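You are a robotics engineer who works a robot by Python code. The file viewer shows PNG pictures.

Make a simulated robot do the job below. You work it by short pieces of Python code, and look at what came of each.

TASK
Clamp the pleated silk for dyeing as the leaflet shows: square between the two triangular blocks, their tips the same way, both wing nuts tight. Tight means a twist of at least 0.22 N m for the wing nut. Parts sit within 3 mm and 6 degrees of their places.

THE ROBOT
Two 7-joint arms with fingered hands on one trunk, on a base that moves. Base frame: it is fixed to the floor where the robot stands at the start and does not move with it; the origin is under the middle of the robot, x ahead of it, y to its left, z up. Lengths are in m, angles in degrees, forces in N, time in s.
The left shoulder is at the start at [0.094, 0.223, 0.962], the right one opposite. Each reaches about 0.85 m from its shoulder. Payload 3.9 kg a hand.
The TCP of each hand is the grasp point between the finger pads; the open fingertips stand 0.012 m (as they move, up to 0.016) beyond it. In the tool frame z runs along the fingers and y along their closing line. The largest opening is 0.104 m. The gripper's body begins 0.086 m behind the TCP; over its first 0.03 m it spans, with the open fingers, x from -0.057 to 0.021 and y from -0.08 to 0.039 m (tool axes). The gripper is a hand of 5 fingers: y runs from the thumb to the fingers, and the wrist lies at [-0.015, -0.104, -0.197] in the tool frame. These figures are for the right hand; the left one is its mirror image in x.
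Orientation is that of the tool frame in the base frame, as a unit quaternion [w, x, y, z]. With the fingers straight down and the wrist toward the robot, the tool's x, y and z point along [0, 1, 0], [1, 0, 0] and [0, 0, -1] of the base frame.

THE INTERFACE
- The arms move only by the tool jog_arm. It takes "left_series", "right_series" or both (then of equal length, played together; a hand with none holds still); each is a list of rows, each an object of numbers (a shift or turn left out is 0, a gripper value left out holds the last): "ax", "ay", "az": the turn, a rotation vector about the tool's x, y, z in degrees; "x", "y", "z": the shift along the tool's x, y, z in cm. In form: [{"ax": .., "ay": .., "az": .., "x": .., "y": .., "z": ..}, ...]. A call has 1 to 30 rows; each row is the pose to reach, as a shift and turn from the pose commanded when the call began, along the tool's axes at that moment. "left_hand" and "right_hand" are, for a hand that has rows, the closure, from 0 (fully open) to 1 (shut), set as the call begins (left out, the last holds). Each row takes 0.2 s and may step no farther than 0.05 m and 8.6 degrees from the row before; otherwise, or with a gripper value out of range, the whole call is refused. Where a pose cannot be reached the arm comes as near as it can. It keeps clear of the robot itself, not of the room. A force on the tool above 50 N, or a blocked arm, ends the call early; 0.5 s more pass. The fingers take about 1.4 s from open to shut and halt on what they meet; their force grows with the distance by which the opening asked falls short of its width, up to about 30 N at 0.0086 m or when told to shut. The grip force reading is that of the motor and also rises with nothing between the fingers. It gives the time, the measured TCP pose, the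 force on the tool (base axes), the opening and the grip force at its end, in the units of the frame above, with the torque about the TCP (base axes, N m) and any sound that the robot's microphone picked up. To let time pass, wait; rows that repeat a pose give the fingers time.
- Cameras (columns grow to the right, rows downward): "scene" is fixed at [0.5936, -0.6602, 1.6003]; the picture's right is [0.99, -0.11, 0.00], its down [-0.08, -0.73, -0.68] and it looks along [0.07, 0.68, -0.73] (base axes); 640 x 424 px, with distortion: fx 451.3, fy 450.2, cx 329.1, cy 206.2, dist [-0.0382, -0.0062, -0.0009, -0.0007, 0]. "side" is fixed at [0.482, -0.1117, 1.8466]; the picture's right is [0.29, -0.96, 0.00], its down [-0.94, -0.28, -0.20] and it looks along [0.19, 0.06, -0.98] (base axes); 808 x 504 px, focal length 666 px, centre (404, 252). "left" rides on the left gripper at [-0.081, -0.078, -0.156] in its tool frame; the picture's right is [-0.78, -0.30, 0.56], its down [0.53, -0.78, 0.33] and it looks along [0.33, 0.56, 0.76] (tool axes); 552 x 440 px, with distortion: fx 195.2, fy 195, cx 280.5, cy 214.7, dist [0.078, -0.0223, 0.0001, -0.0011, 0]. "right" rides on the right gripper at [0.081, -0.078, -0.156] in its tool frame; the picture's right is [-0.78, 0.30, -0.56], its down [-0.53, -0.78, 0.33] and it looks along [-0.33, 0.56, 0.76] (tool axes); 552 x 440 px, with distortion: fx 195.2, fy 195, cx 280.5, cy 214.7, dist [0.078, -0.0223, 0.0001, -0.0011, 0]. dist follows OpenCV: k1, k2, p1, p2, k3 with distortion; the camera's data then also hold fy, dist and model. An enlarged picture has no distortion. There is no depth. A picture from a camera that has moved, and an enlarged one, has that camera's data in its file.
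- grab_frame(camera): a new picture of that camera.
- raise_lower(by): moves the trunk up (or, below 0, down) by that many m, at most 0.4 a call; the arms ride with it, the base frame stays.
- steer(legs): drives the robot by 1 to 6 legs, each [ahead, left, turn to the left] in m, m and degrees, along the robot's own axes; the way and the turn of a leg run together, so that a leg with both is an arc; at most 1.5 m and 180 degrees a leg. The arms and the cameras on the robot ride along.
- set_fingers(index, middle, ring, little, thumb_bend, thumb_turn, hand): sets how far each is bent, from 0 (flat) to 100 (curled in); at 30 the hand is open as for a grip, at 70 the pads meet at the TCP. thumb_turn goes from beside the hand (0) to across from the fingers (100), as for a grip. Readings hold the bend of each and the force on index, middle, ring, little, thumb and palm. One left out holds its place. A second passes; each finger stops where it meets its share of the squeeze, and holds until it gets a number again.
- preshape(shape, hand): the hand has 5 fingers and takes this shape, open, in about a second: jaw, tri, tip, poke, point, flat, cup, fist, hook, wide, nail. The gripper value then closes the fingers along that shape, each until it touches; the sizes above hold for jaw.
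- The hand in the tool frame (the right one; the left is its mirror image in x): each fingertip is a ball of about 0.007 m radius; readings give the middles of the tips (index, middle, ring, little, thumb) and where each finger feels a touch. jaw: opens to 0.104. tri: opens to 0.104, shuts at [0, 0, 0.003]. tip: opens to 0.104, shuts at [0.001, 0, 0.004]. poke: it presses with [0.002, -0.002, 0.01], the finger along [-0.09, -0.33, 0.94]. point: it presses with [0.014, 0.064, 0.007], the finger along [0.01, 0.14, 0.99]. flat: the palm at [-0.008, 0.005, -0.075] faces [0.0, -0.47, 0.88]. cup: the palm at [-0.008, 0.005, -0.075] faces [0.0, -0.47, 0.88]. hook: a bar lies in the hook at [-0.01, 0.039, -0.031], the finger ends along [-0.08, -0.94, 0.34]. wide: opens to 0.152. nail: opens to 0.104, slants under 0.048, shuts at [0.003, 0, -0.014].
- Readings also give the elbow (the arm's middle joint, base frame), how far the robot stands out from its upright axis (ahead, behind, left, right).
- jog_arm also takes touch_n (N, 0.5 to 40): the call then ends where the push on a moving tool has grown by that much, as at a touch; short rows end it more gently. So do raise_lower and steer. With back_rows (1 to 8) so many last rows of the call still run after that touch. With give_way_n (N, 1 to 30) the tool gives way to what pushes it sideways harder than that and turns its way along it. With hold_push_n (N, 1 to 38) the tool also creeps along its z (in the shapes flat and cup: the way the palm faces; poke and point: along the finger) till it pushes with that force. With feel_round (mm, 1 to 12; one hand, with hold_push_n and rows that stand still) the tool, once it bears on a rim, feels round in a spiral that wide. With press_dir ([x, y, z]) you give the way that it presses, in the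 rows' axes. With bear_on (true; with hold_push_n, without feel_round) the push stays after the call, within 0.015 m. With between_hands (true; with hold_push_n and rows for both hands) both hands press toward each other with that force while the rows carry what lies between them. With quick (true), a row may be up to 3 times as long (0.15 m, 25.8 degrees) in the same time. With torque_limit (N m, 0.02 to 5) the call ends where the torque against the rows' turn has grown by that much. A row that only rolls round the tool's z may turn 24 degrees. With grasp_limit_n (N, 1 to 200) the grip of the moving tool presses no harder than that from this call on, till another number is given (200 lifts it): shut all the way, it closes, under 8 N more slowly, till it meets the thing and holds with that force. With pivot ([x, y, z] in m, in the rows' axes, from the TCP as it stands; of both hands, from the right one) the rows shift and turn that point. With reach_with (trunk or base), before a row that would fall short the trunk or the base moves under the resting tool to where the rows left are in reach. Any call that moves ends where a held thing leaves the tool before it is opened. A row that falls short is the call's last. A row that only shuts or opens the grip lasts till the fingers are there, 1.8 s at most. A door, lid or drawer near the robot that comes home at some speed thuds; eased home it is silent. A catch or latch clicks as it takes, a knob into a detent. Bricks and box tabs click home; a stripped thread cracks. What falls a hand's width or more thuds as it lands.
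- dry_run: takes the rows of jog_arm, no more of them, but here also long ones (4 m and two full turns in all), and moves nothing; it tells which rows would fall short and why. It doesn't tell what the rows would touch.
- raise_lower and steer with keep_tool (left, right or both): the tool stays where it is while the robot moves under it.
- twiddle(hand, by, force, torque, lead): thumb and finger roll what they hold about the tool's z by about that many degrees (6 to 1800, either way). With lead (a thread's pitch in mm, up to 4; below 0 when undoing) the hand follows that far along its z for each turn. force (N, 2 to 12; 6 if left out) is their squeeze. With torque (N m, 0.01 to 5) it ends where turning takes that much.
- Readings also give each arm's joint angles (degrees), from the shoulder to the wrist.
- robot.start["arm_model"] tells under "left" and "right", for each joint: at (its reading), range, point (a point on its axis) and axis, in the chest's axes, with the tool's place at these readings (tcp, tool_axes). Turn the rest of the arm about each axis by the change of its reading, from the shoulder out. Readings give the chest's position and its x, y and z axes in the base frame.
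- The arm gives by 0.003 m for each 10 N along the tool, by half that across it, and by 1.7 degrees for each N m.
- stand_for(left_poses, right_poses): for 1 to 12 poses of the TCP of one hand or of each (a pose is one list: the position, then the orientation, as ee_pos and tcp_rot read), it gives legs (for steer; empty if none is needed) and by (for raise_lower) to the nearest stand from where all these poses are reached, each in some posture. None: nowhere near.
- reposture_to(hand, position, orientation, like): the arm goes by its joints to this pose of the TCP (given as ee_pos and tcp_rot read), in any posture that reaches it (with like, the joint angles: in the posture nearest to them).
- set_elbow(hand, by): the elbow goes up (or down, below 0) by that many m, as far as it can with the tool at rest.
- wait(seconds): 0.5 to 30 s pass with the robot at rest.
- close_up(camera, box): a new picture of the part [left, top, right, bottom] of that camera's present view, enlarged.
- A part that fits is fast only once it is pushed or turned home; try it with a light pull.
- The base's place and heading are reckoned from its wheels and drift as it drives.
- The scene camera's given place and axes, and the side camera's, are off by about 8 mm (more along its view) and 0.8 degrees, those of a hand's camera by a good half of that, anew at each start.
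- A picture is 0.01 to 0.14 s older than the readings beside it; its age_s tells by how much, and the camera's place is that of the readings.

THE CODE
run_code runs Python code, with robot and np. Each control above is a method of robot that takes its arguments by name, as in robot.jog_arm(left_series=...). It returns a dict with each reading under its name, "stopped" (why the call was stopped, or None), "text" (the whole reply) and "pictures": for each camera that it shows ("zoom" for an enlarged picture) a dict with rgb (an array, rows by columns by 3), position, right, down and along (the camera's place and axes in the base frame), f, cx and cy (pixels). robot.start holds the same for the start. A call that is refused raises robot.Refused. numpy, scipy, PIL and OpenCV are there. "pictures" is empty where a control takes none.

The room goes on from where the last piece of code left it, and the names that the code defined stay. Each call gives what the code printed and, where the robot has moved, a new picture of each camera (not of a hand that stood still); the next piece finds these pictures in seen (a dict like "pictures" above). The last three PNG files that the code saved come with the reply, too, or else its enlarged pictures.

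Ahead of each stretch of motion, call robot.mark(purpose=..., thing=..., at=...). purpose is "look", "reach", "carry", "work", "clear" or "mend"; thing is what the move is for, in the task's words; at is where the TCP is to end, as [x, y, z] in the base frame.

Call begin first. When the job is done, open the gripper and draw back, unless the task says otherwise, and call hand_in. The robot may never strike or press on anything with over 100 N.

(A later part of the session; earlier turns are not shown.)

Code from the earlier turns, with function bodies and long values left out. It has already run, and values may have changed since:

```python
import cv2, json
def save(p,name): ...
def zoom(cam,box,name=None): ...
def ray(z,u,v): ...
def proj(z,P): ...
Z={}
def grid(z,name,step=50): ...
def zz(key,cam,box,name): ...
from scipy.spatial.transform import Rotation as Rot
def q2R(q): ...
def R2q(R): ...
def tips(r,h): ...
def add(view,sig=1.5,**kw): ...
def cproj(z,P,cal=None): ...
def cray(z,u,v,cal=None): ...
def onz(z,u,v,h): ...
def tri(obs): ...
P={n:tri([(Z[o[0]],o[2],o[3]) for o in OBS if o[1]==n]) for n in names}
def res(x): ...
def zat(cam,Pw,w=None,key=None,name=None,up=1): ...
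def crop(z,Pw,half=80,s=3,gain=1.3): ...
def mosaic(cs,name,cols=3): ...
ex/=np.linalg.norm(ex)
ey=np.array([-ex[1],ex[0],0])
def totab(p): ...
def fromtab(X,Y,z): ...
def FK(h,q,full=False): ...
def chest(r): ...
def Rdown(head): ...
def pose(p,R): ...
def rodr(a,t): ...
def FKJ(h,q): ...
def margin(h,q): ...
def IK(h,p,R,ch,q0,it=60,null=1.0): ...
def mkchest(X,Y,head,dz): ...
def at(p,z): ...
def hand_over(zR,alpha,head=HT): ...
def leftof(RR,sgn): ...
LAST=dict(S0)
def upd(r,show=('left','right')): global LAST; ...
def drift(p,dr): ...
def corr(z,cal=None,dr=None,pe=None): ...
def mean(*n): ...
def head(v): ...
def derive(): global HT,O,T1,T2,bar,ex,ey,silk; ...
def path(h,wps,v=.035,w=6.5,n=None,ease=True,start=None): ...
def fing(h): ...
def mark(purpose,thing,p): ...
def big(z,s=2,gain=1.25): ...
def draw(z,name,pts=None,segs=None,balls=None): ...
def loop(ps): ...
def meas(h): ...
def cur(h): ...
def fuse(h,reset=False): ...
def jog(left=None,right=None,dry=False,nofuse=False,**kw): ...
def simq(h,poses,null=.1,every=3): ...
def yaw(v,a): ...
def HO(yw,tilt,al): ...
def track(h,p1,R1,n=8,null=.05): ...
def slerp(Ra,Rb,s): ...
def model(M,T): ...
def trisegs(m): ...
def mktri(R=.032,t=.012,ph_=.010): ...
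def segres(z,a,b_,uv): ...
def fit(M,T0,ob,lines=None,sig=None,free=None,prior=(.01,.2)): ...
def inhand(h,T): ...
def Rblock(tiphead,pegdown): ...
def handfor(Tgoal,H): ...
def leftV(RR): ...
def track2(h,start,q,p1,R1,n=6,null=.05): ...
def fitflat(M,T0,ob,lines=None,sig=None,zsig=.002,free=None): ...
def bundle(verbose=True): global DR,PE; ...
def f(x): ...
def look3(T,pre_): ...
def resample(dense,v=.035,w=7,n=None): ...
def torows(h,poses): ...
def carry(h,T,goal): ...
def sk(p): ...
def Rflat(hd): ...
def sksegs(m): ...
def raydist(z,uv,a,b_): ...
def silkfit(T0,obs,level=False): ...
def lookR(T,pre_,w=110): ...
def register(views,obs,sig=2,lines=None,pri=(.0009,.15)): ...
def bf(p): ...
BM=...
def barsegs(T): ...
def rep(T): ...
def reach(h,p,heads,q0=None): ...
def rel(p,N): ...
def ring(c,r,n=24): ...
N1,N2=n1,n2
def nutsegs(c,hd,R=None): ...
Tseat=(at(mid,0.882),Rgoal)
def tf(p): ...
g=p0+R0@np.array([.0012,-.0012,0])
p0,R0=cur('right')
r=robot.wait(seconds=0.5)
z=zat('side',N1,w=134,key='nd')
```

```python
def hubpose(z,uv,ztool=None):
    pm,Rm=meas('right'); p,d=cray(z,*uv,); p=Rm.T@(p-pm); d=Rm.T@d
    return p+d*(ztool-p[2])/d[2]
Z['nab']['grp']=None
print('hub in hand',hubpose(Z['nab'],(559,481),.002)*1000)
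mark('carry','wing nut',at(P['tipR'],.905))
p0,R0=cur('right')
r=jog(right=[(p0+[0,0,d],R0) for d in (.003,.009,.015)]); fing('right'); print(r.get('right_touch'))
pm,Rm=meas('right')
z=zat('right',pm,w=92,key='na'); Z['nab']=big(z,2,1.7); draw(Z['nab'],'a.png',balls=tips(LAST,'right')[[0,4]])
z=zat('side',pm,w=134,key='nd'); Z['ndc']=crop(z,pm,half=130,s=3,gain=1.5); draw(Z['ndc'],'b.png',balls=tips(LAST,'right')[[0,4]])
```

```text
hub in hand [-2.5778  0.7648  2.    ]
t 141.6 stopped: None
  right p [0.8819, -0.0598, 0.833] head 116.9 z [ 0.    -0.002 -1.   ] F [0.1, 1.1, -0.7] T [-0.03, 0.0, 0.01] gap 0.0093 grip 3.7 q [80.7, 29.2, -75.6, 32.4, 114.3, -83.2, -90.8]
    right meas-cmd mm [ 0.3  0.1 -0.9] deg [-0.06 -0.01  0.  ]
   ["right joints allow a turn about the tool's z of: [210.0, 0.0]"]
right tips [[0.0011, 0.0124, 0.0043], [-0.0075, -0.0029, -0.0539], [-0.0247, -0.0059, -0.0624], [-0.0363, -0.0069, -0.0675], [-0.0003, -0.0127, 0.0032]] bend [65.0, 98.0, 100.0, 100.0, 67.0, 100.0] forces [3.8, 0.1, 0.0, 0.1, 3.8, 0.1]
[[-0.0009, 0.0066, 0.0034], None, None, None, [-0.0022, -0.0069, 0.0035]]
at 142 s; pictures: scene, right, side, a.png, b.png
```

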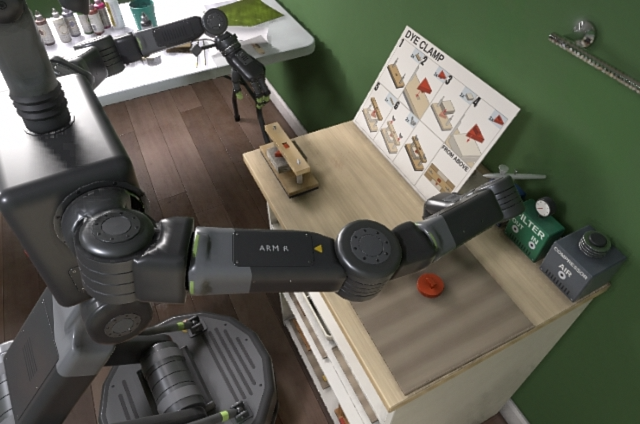

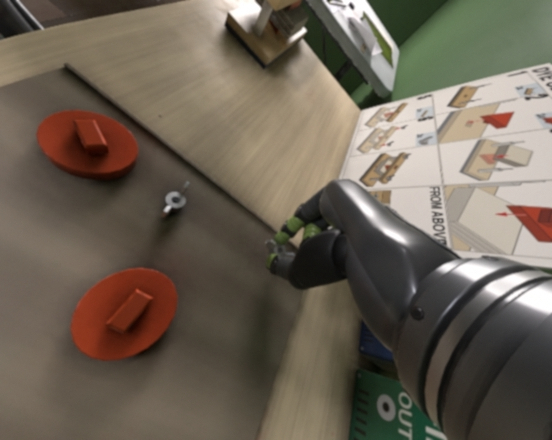

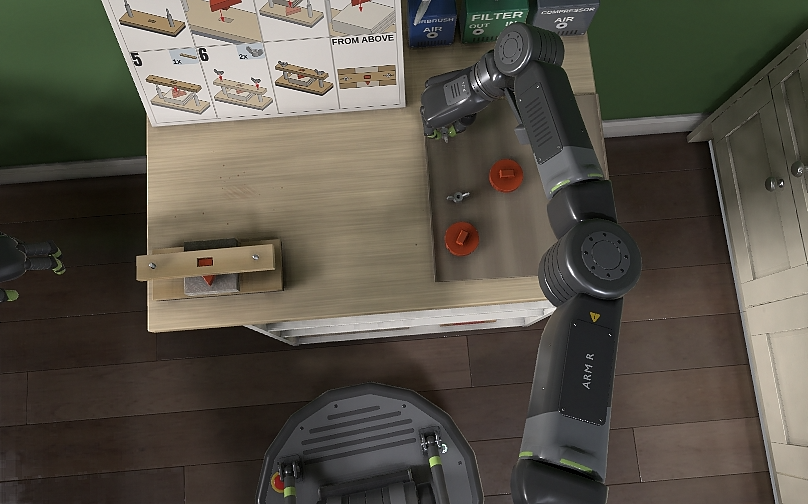

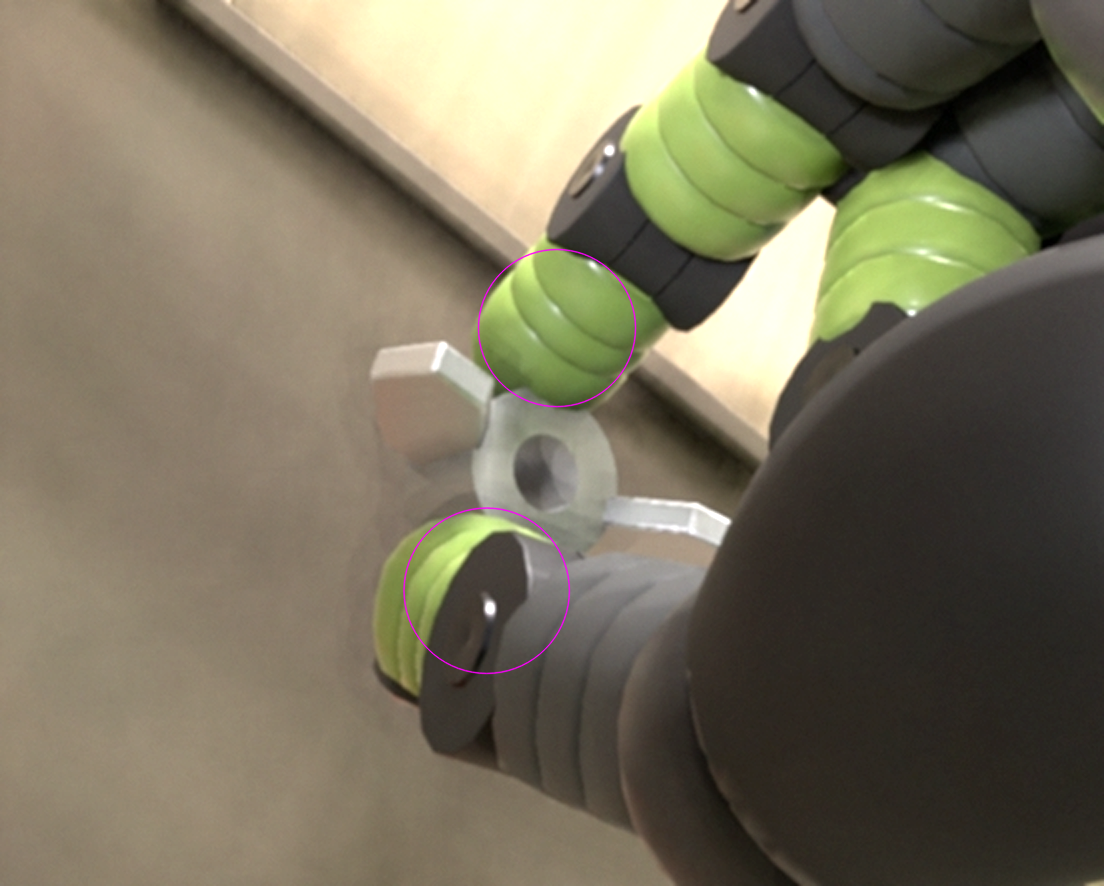

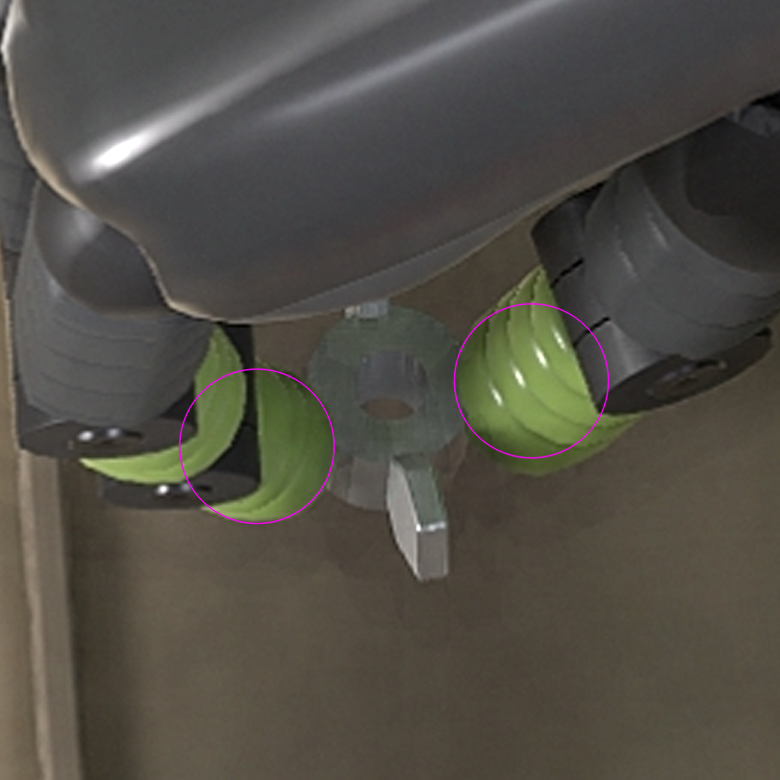

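```python
NM={'c':np.zeros(3),'b':np.array([0,0,-.011])}
for s_,sg in (('p',1),('m',-1)):
    NM[s_+'i']=np.array([sg*.011,0,.0067]); NM[s_+'o']=np.array([sg*.0168,0,.0079]); NM[s_+'l']=np.array([sg*.019,0,.0012])
def Rz(d): return Rot.from_rotvec([0,0,np.radians(d)]).as_matrix()
pm,Rm=meas('right')
print('hub in hand',hubpose(Z['nab'],(546,472),.002)*1000)
T0=(pm+Rm@np.array([-.002,0,.002]),Rz(206.9))
Tn=fit(NM,T0,{'nab':{'c':(546,472),'po':(438,355),'pl':(375,362),'pi':(490,391),'mi':(696,517)},'ndc':{'c':(391,385),'po':(432,525),'pl':(433,578),'pi':(422,460),'mi':(367,308)}},free={'ndc':.001},prior=(.002,.2))
Hn=inhand('right',Tn); print(Hn[0]*1000,Hn[1].round(3))
print('right post'); q=reach('right',at(P['tipR'],.905),[117,140,160,180,200,215,230]); reach('right',at(P['tipR'],.905),[100,60,20,-20,-40,-55,-70])
```

```text
hub in hand [-1.3766 -1.2971  2.    ]
fit d mm [-0.73 -2.8   1.34] deg [ 2.92 -6.26  2.87] sd [0.22 0.61 0.88] [0.99 0.48 0.3 ] offs [ 0.7 -2.1  2.8] rms 5.44 max 23.7
[-0.0788 -2.1691  0.6636] [[ 0.993 -0.052 -0.107]
 [-0.047 -0.998  0.051]
 [-0.11  -0.046 -0.993]]
right post
   right 117 [ 86.  23. -84.  92.  97. -59. -24.] 0.0 [ 0.46 -0.07  1.09]
   right 140 [ 85.  17. -81.  79. 110. -71. -54.] 0.0 [ 0.43 -0.07  1.08]
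   right 160 [ 87.  10. -83.  68. 117. -83. -76.] 0.0 [ 0.39 -0.07  1.09]
   right 180 [ 91.   3. -89.  56. 124. -94. -98.] 0.0 [ 0.35 -0.07  1.11]
   right 200 [  95.   -5.  -98.   46.  128. -104. -119.] 0.0 [ 0.31 -0.07  1.13]
   right 215 [  97.  -11. -104.   40.  128. -109. -134.] 0.0 [ 0.28 -0.08  1.14]
   right 230 [  98.  -15. -108.   38.  126. -113. -149.] 0.0 [ 0.25 -0.09  1.14]
   right 100 [ 88.  25. -87.  99.  83. -54.   3.] 0.0 [ 0.48 -0.08  1.1 ]
   right 60 [ 91.  21. -91. 109.  54. -69.  62.] 0.0 [ 0.45 -0.07  1.11]
   right 20 [ 100.    8. -100.  104.   57.  -89.  107.] 0.0 [ 0.38 -0.06  1.16]
   right -20 [ 110.   -6. -111.   88.   82.  -96.  139.] 0.0 [ 0.3  -0.09  1.21]
   right -40 [ 111.  -12. -116.   77.   96.  -99.  151.] 0.0 [ 0.27 -0.1   1.21]
   right -55 [ 111.  -16. -118.   68.  105. -102.  158.] 0.0 [ 0.25 -0.11  1.21]
   right -70 [ 110.  -19. -122.   59.  115. -104.  165.] 0.0 [ 0.24 -0.11  1.2 ]
at 142 s; pictures: none, as the robot has not moved
```

```python
Tn=fit(NM,T0,{'nab':{'c':(546,472),'po':(438,355),'pl':(375,362),'pi':(490,391),'mi':(696,517)},'ndc':{'c':(391,385),'po':(432,525),'pl':(433,578)}},free={'ndc':.001},prior=(.002,.2))
Hn=inhand('right',Tn); print(Hn[0]*1000,Hn[1].round(3))
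mosaic([draw(Z['nab'],None,segs=nutsegs(Tn[0],0,Tn[1])),draw(Z['ndc'],None,segs=nutsegs(Tn[0],0,Tn[1]))],'a.png',2)
```

```text
fit d mm [ 0.24 -1.08 -0.32] deg [ 1.35 -0.27  0.66] sd [0.22 0.6  0.87] [1.11 0.61 0.41] offs [ 0.3 -0.8  0.1] rms 0.50 max 1.1
[-1.7207 -1.0693  2.3194] [[ 1.    -0.011 -0.004]
 [-0.011 -1.     0.022]
 [-0.004 -0.022 -1.   ]]
at 142 s; pictures: none, as the robot has not moved
```

```python
def handat(c,hd,H,Rt=None):
    R=Rdown(hd) if Rt is None else Rt
    return c-R@H[0],R
H0=205.
pg,Rg=handat(at(P['tipR'],0.8927+.011+.006),H0,Hn)
p0,R0=cur('right')
wp=[(fromtab(0.35,0.175,0.875),Rdown(123)),(fromtab(0.22,0.085,0.935),Rdown(160)),(fromtab(0.095,0.012,0.935),Rdown(198)),(pg,Rg)]
ps=path('right',wp,v=.035,w=7); print(len(ps))
for p,R in ps: print(totab(p).round(3),round(head(R[:,1]),1))
simq('right',ps,every=4)
d=robot.dry_run(right_series=torows('right',ps)); print(d['text'])
if d['text'].startswith('every row'):
    r=jog(right=ps); fing('right'); print(r.get('right_touch'),r.get('heard'))
    pm,Rm=meas('right'); Tn=(pm+Rm@Hn[0],Rm@Hn[1]); sg,pt=barsegs(Tseat)
    z=zat('right',at(P['tipR'],.893),w=110,key='na'); Z['nab']=big(z,2,1.5); draw(Z['nab'],'a.png',segs=nutsegs(Tn[0],0,Tn[1])+sg,pts=[P['tipR'],at(P['tipR'],.882)])
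    z=zat('side',P['tipR'],w=134,key='nd'); Z['ndc']=crop(z,P['tipR'],half=130,s=3,gain=1.4)
    z=zat('scene',P['tipR'],w=106,key='ns'); Z['nsc']=crop(z,P['tipR'],half=130,s=3,gain=1.4)
    mosaic([draw(Z[k],None,pts=[P['tipR'],Tn[0]]) for k in ('ndc','nsc')],'b.png',2)
```

```text
16
[0.368 0.186 0.846] 118.4
[0.355 0.178 0.869] 121.7
[0.333 0.164 0.889] 127.4
[0.31  0.148 0.905] 133.8
[0.287 0.131 0.917] 140.4
[0.265 0.115 0.926] 146.9
[0.243 0.1   0.933] 153.4
[0.22  0.085 0.935] 159.9
[0.198 0.072 0.935] 166.4
[0.176 0.059 0.935] 172.9
[0.153 0.046 0.935] 179.5
[0.132 0.034 0.935] -174.0
[0.111 0.022 0.935] -167.5
[0.092 0.01  0.934] -161.0
[0.081 0.002 0.92 ] -156.9
[ 0.077 -0.001  0.912] -155.0
   right 0 [ 82.  29. -76.  34. 114. -84. -90.] 0.0 elbow [ 0.5  -0.09  1.07]
   right 4 [ 87.  28. -76.  52. 116. -93. -88.] 0.0 elbow [ 0.5  -0.08  1.1 ]
   right 8 [  90.   18.  -80.   56.  118. -101.  -96.] 0.0 elbow [ 0.44 -0.07  1.11]
   right 12 [  92.    2.  -85.   50.  120. -108. -110.] 0.0 elbow [ 0.35 -0.06  1.12]
   right 15 [  92.   -6.  -91.   45.  120. -109. -121.] 0.0 elbow [ 0.3  -0.08  1.12]
every row is in reach
right fingertips at the last pose, as now bent (base frame): [[0.583, 0.14, 0.909], [0.593, 0.154, 0.967], [0.588, 0.171, 0.975], [0.585, 0.181, 0.981], [0.605, 0.151, 0.91]]
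t 145.3 stopped: None
  right p [0.5936, 0.1463, 0.9111] head -154.9 z [-0.006  0.002 -1.   ] F [-0.6, 0.2, -1.0] T [0.01, -0.02, -0.01] gap 0.0089 grip 3.6 q [91.8, -5.8, -88.9, 46.3, 119.0, -109.3, -119.8]
    right meas-cmd mm [-0.6  0.  -0.9] deg [-0.28 -0.23 -0.07]
   ["right joints allow a turn about the tool's z of: [280.0, -50.0]"]
right tips [[0.0011, 0.0124, 0.0043], [-0.0075, -0.0029, -0.0539], [-0.0247, -0.0059, -0.0624], [-0.0363, -0.0069, -0.0675], [0.0002, -0.0131, 0.0042]] bend [65.0, 98.0, 100.0, 100.0, 67.0, 100.0] forces [3.7, 0.0, 0.1, 0.1, 3.7, 0.0]
[[-0.0014, 0.0067, 0.0042], None, None, None, [-0.0011, -0.0068, 0.0036]] None
at 145 s; pictures: scene, right, side, a.png, b.png
```

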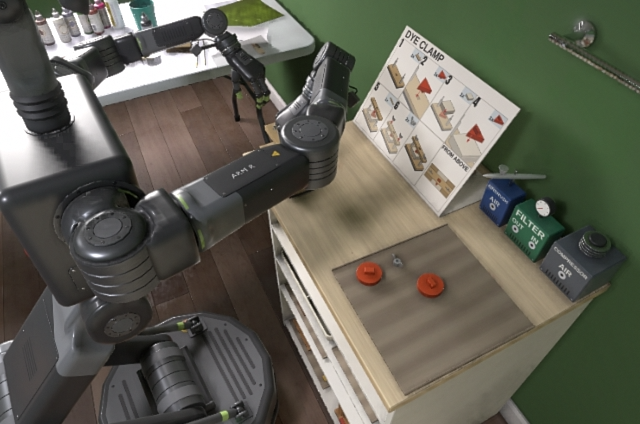

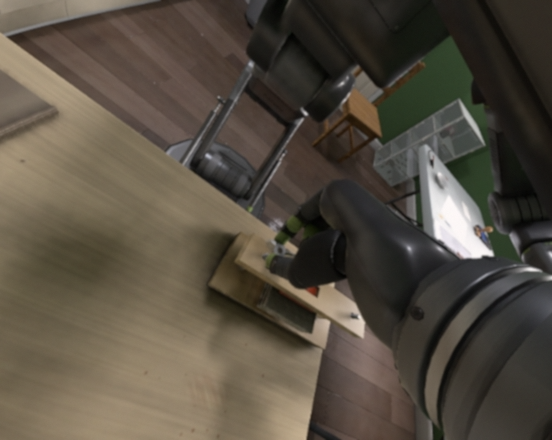

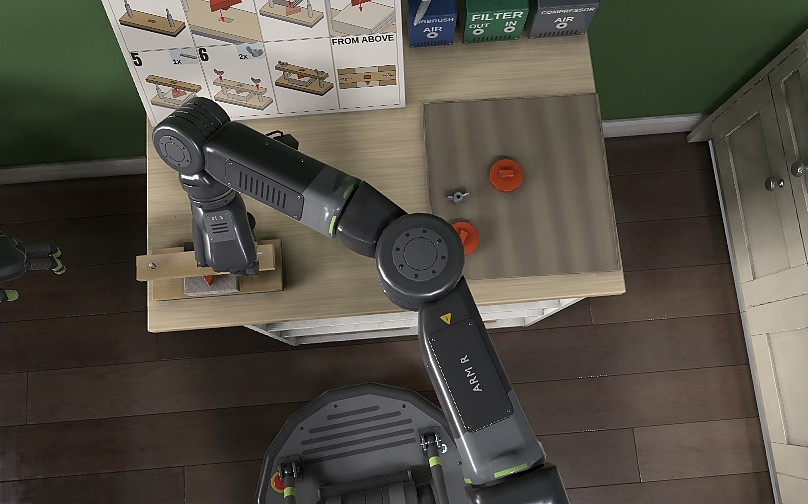

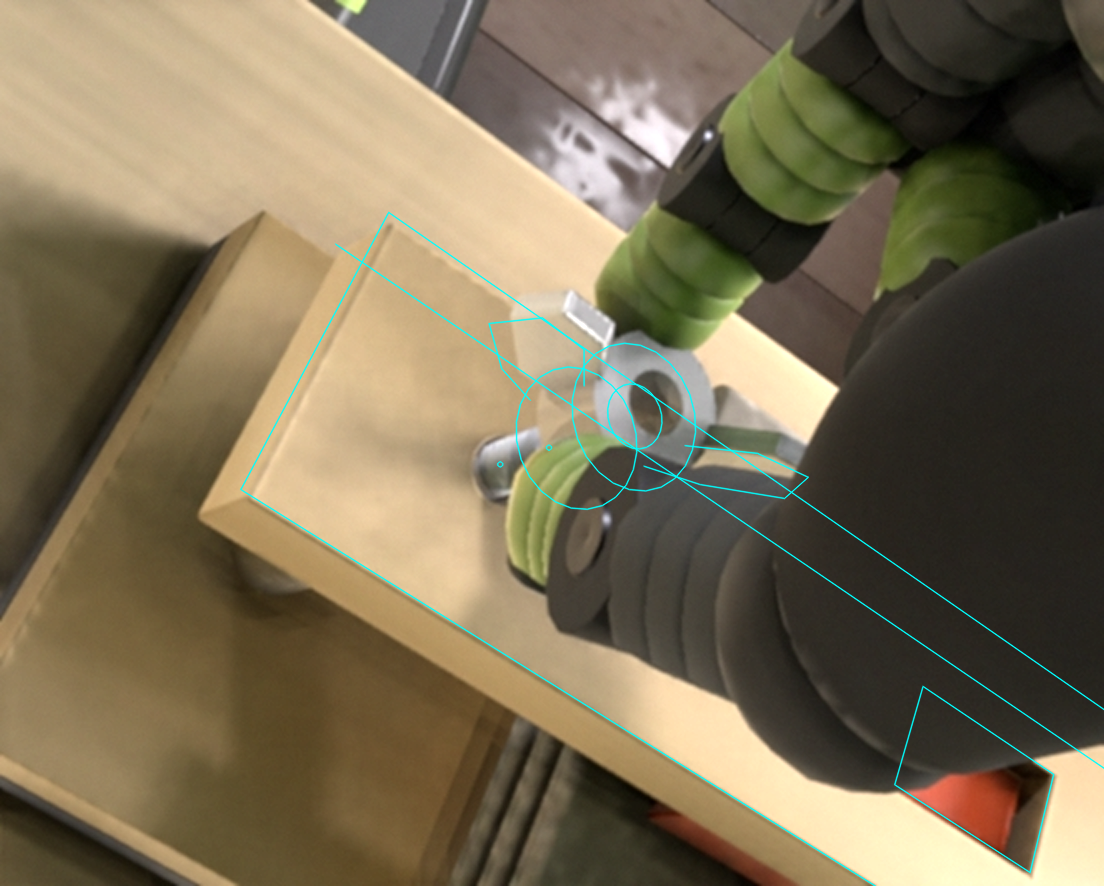

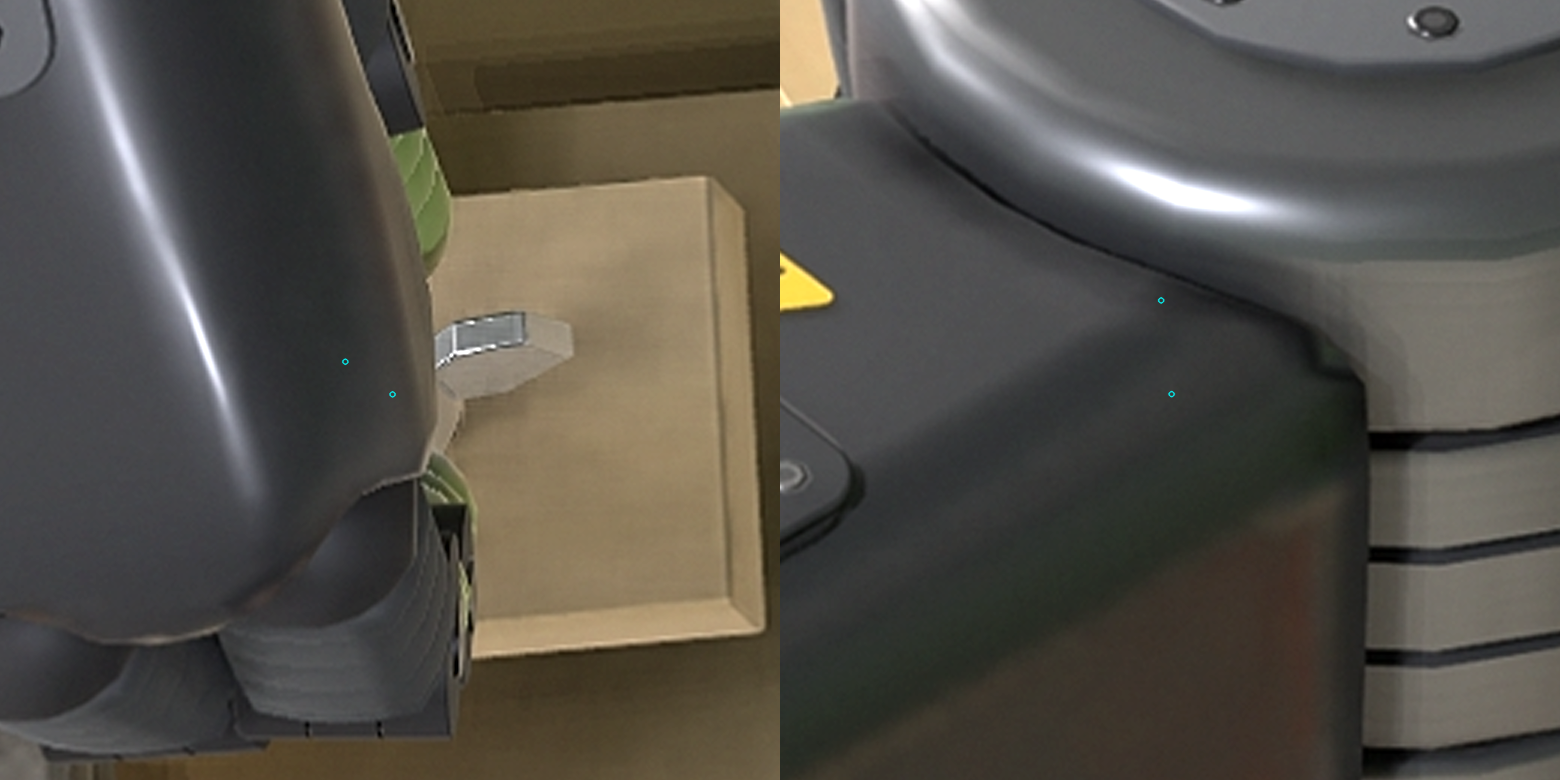

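```python
Tseat=fit(BM,Tseat,{'st_s2b':{'FR':(373,108),'FL':(528,62),'BL':(918,606),'BR':(752,662),'BR_':(758,710),'BL_':(920,655)},
 'st_d2b':{'FL':(73,421),'FR':(76,659),'FR_':(114,675),'BL':(1445,300),'BR':(1456,540),'BR_':(1475,555),'BL_':(1464,315)}}); rep(Tseat)
for k,v in model(BM,Tseat).items(): P['s'+k]=v
z=zat('right',at(P['tipL'],.875),w=92,key='nl'); Z['nlb']=big(z,2,1.4); draw(Z['nlb'],'a.png',pts=[P['tipL'],P['sFL'],P['sFR'],P['sFL_'],P['bBL']])
z=zat('right',at(P['tipR'],.86)+ex*.015+ey*.015,w=92,key='nr'); Z['nrb']=big(z,2,1.5); draw(Z['nrb'],'b.png',pts=[P['sBL'],P['sBR'],P['sBL_'],P['bBR'],P['bFR']])
z=zat('right',at(P['tipR'],.90),w=92,key='nm'); Z['nmc']=crop(z,at(P['tipR'],.90),half=130,s=4,gain=1.5); draw(Z['nmc'],'c.png')
```

```text
fit d mm [-0.3   0.5  -0.47] deg [-0.56  0.33  0.29] sd [0.1  0.18 0.31] [0.49 0.11 0.06] offs [] rms 0.68 max 1.6
hF_ X -0.72 Y -0.36 Z -25.58
hB_ X -0.28 Y 0.44 Z -24.65
normal -0.33 -0.56
at 145 s; pictures: a.png, b.png, c.png
```

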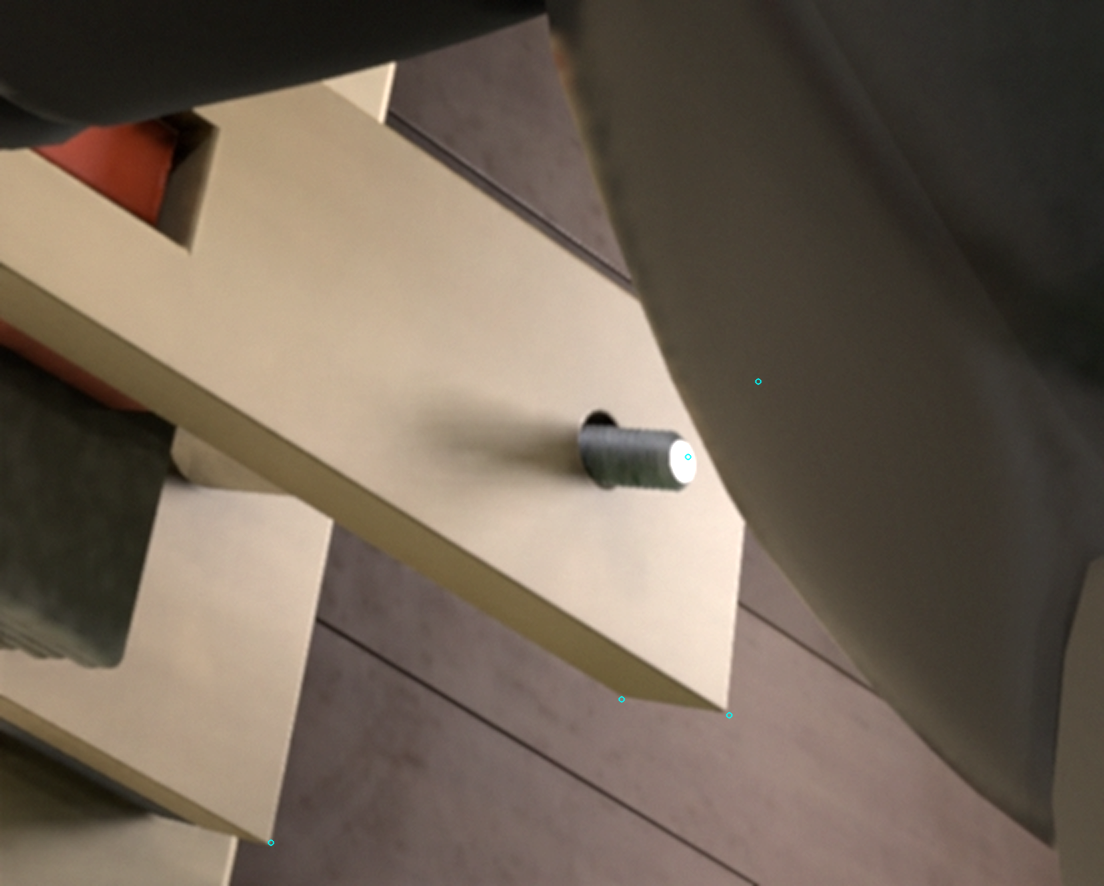

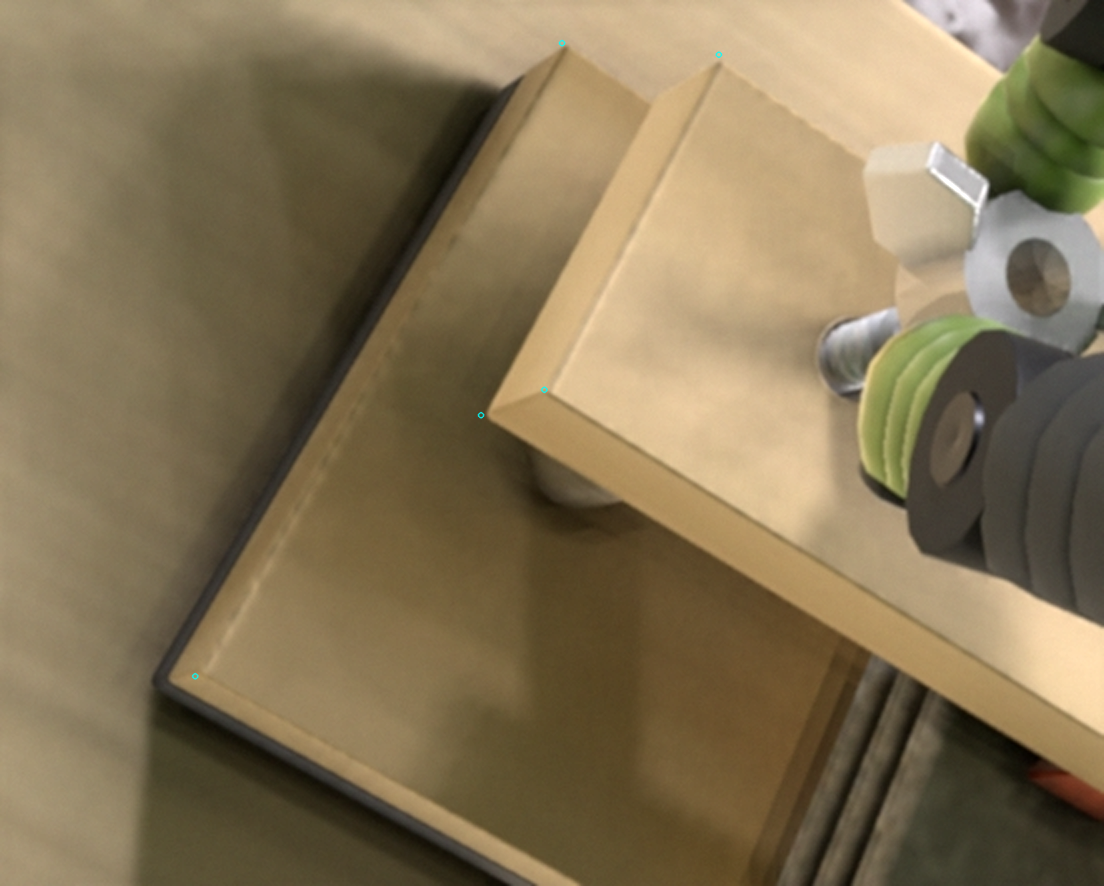

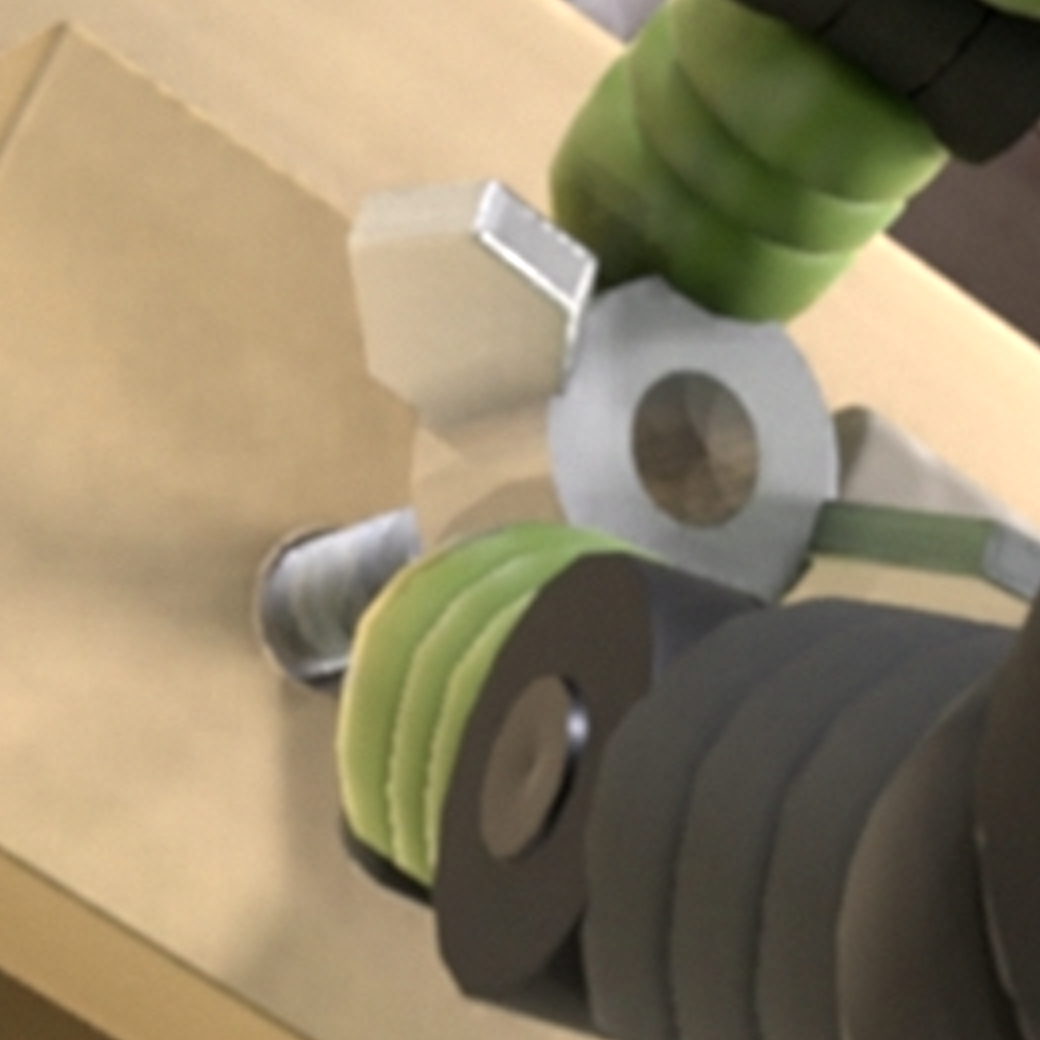

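```python
register(['nlb','nrb','nmc'],[('nlb','tipL',(683,461)),('nlb','sFL',(727,711)),('nlb','sFL_',(622,698)),('nlb','bBL',(271,844)),('nrb','bFR',(567,46)),('nrb','sBR',(721,61)),('nrb','sBL',(550,390)),('nrb','sBL_',(486,415)),('nrb','bBR',(200,674))],sig=2.5)
def nrep(T,tip):
    b=T[0]+T[1]@NM['b']; d=b-tip; c=T[0]-tip
    print('bottom X %.2f Y %.2f Z %.2f | top X %.2f Y %.2f Z %.2f | axis tilt X %.1f Y %.1f | wings %.1f'%(d@ex*1e3,d@ey*1e3,d[2]*1e3,c@ex*1e3,c@ey*1e3,c[2]*1e3,T[1][:,2]@ex*57.3,T[1][:,2]@ey*57.3,head(T[1][:,0])))
oh={'nmc':{'c':(696,448),'po':(485,208),'pl':(358,222),'pi':(588,285),'mi':(989,549)}}
Ta=fit(NM,Tn,{**oh,'ndc':{'pi':(453,339),'po':(524,327),'pl':(572,340)}},sig={'nmc':4,'ndc':2.5},prior=(.002,.1)); nrep(Ta,P['tipR'])
Tb_=fit(NM,Tn,oh,sig={'nmc':4},prior=(.001,.03)); nrep(Tb_,P['tipR']); nrep(Tn,P['tipR'])
bolt=lambda t:ring(t-[0,0,.0009],.003)+ring(t,.0021)+ring(at(t,.882),.003)
draw(Z['nmc'],'a.png',segs=nutsegs(Ta[0],0,Ta[1])+bolt(P['tipR']))
```

```text
reg [-0.03 -0.25 -1.15] [ 0.05 -0.05 -0.04] res [ 1.1 -1.5 -0.   1.5 -0.9  0.4 -0.3 -0.9 -0.4 -0.1  0.6 -1.3 -0.4  0.4 -0.1  0.5  0.3  0.7]
fit d mm [-1.54 -0.14  2.24] deg [-0.53 -0.74 -1.16] sd [0.16 0.1  0.21] [1.19 0.6  0.44] offs [] rms 0.53 max 1.1
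bottom X -0.58 Y -1.96 Z 7.41 | top X -0.72 Y -2.05 Z 18.40 | axis tilt X -0.7 Y -0.5 | wings -65.5
fit d mm [-1.85  0.01  1.74] deg [-0.05 -0.52 -1.24] sd [0.51 0.23 0.72] [1.11 0.73 0.52] offs [] rms 0.83 max 1.8
bottom X -0.88 Y -2.10 Z 6.90 | top X -0.97 Y -2.28 Z 17.90 | axis tilt X -0.5 Y -0.9 | wings -65.6
bottom X -0.29 Y -0.39 Z 5.16 | top X -0.28 Y -0.57 Z 16.16 | axis tilt X 0.0 Y -1.0 | wings -64.3
at 145 s; pictures: a.png
```

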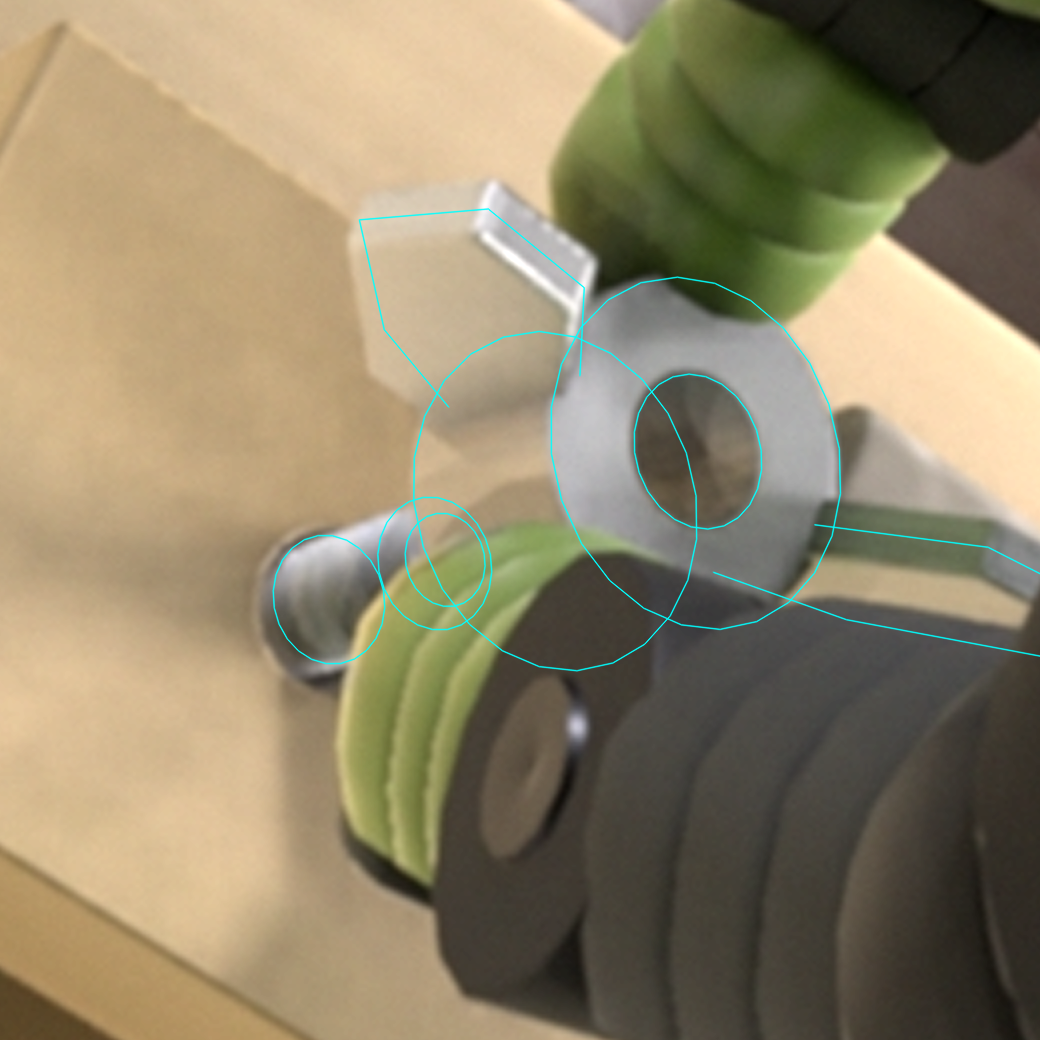

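```python
print(r['pictures'].keys())
def mount(rr,h):
    pc=rr['pictures'][h]; R=q2R(rr[h+'_tcp_rot']); Rc=np.stack([pc['right'],pc['down'],pc['along']],1)
    return R.T@(np.array(pc['position'])-rr[h+'_ee_pos']),R.T@Rc
MT={h:mount(robot.start,h) for h in ('left','right')}; print(MT['right'])
if 'right' in r['pictures']: print(mount(r,'right'))
def toolpose(h):
    pc=robot.grab_frame(camera=h)['pictures'][h]; Rc=np.stack([pc['right'],pc['down'],pc['along']],1); u,_,vt=np.linalg.svd(Rc@MT[h][1].T); R=u@vt
    return np.array(pc['position'])-R@MT[h][0],R
pt_,Rt_=toolpose('right'); print('tool by picture',pt_,'reading',meas('right')[0])
g_=Z['nmc'].pop('grp'); Tc=fit(NM,Tn,oh,sig={'nmc':4},prior=(.003,.03)); Z['nmc']['grp']=g_
print('nut in tool',Rt_.T@(Tc[0]-pt_)*1000)
p0,R0=cur('right'); sh=ex*.0006+ey*.0021
r=jog(right=[(p0+sh*.6-[0,0,.001],R0),(p0+sh-[0,0,.003],R0),(p0+sh-[0,0,.005],R0)])
z=zat('side',P['tipR'],w=134,key='nd'); Z['ndc2']=crop(z,P['tipR'],half=130,s=3,gain=1.4)
z=zat('right',at(P['tipR'],.895),w=92,key='nm'); Z['nmc2']=crop(z,at(P['tipR'],.895),half=130,s=4,gain=1.5)
Tq=(Ta[0]+sh-[0,0,.005],Ta[1])
draw(Z['ndc2'],'a.png',pts=list(model(NM,Tq).values())); draw(Z['nmc2'],'b.png',pts=list(model(NM,Tq).values())+[P['sBR'],at(P['tipR'],.882)])
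```

```text
dict_keys([])
(array([ 0.0819, -0.0769, -0.1568]), array([[-0.7764, -0.535 , -0.3334],
       [ 0.296 , -0.7765,  0.5564],
       [-0.5564,  0.3333,  0.7611]]))
tool by picture [0.593  0.1473 0.9109] reading [0.5936 0.1463 0.9111]
fit d mm [-1.76  0.25  1.93] deg [-0.25 -0.86 -1.04] sd [0.94 0.39 1.35] [1.1  0.86 0.58] offs [] rms 0.55 max 1.0
nut in tool [-1.5602  0.2473  0.2265]
t 146.2 stopped: None
  right p [0.5956, 0.1471, 0.9072] head -155.0 z [-0.006  0.002 -1.   ] F [0.6, 0.5, 0.1] T [-0.01, 0.0, -0.01] gap 0.0089 grip 3.6 q [91.3, -6.0, -89.0, 45.2, 118.5, -109.4, -120.7]
    right meas-cmd mm [-0.6  0.6  0.4] deg [-0.21 -0.17  0.01]
   ["right joints allow a turn about the tool's z of: [280.0, -50.0]"]
at 146 s; pictures: scene, right, side, a.png, b.png
```

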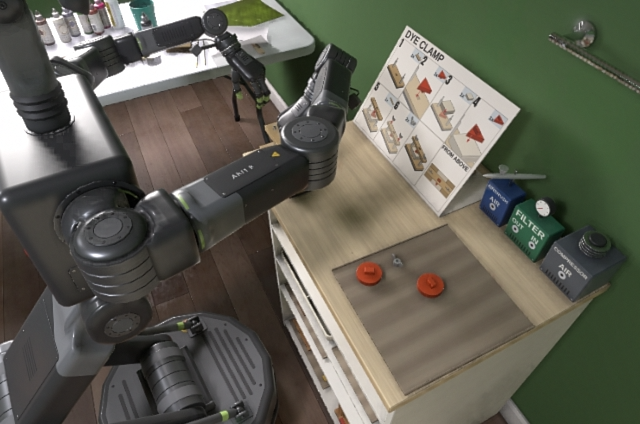

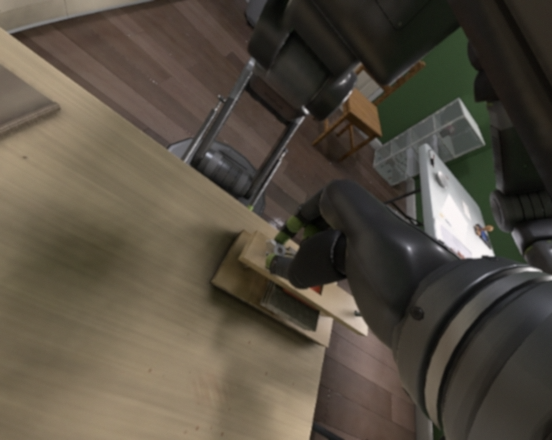

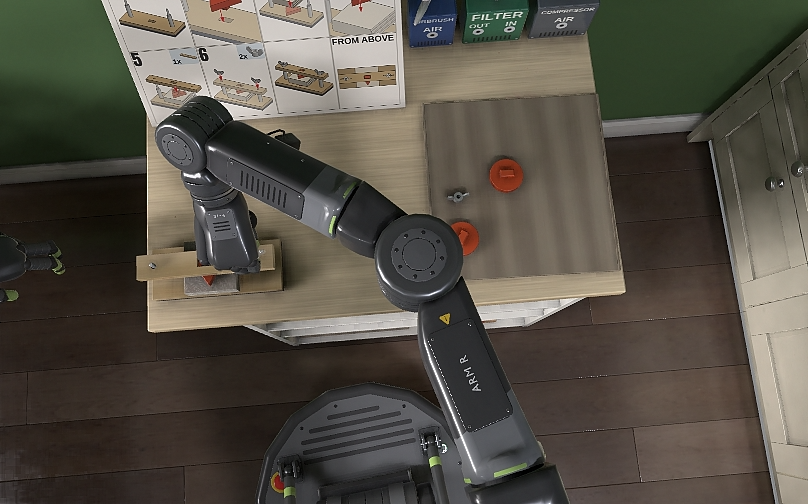

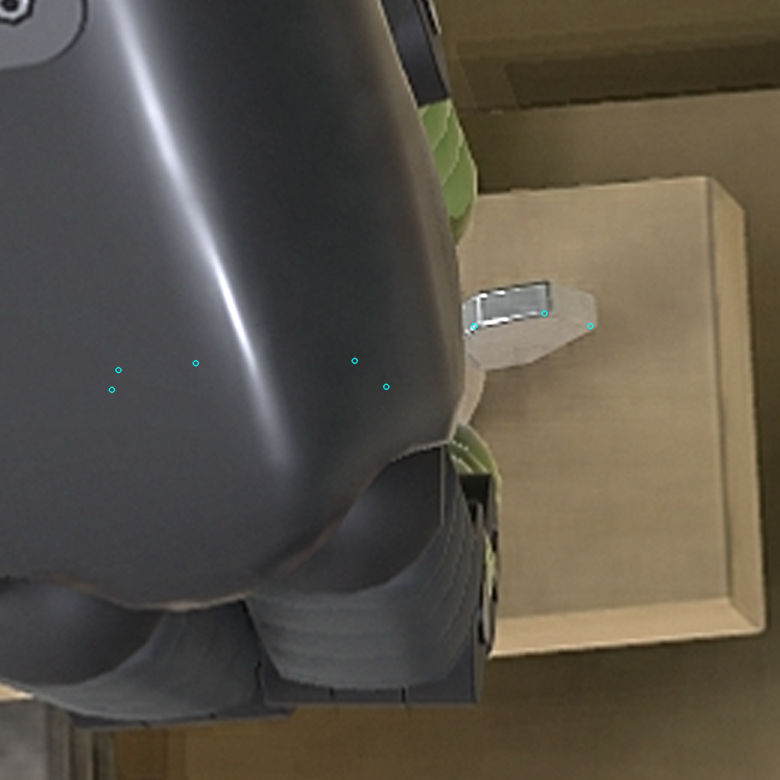

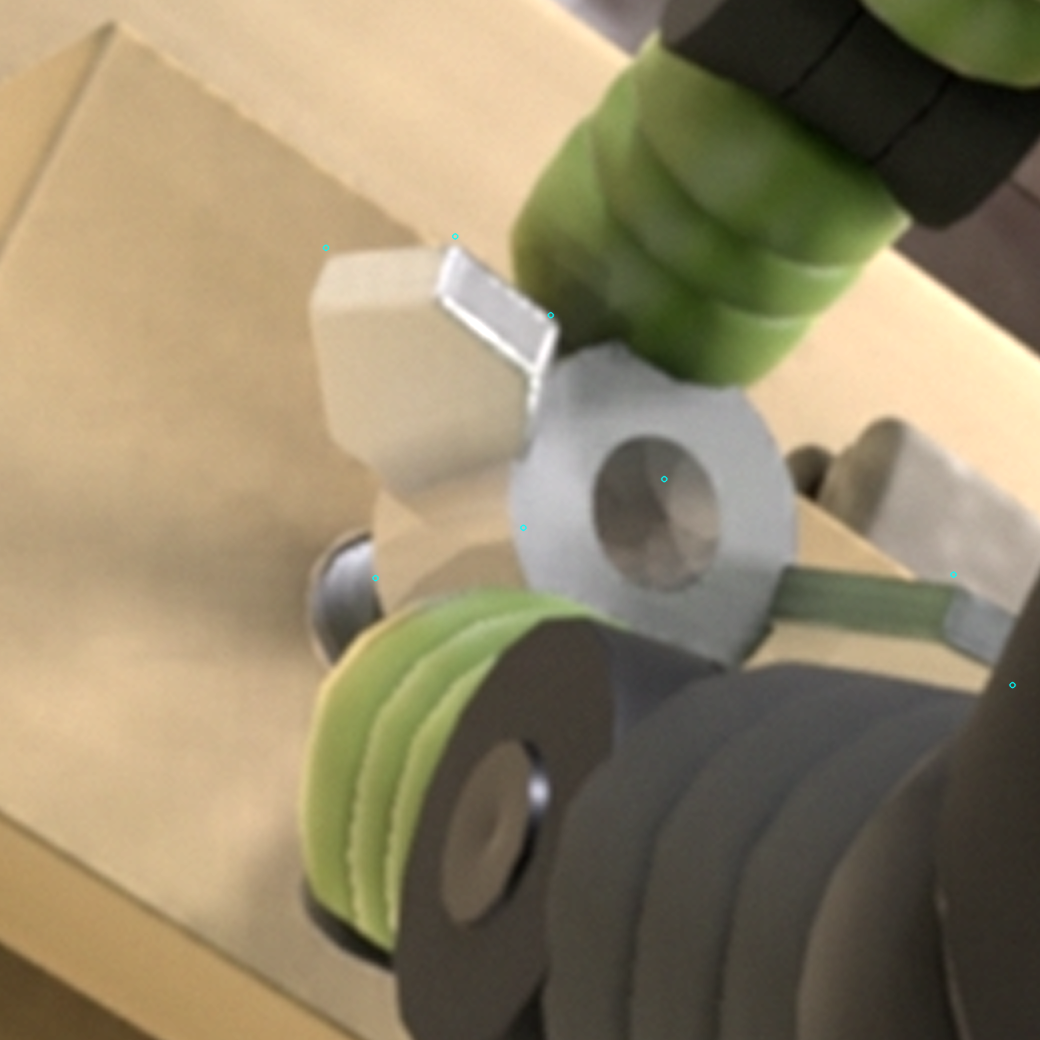

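```python
z=zat('right',at(P['tipL'],.875),w=92,key='nl'); Z['nlb']=big(z,2,1.4)
z=zat('right',at(P['tipR'],.86)+ex*.015+ey*.015,w=92,key='nr'); Z['nrb']=big(z,2,1.5)
def pick(views,names,half=22,s=5,name='a.png',cols=5):
    """small crops round predicted points, for reading off true positions"""
    cs=[]
    for v,k in zip(views,names):
        c=crop(Z[v],P[k],half=half,s=s,gain=1.0); Z['k_'+k]=c; d=draw(c,None,pts=[P[k]]); im=d['rgb']
        cv2.putText(im,k,(3,14),0,.5,(0,0,255),1); cs.append(d)
    mosaic(cs,name,cols); print('cell',cs[0]['rgb'].shape)
pick(['nlb']*4+['nrb']*5,['tipL','sFL','sFL_','bBL','bFR','sBR','sBL','sBL_','bBR'],half=50,s=3)
```

```text
cell (300, 300, 3)
at 146 s; pictures: a.png
```

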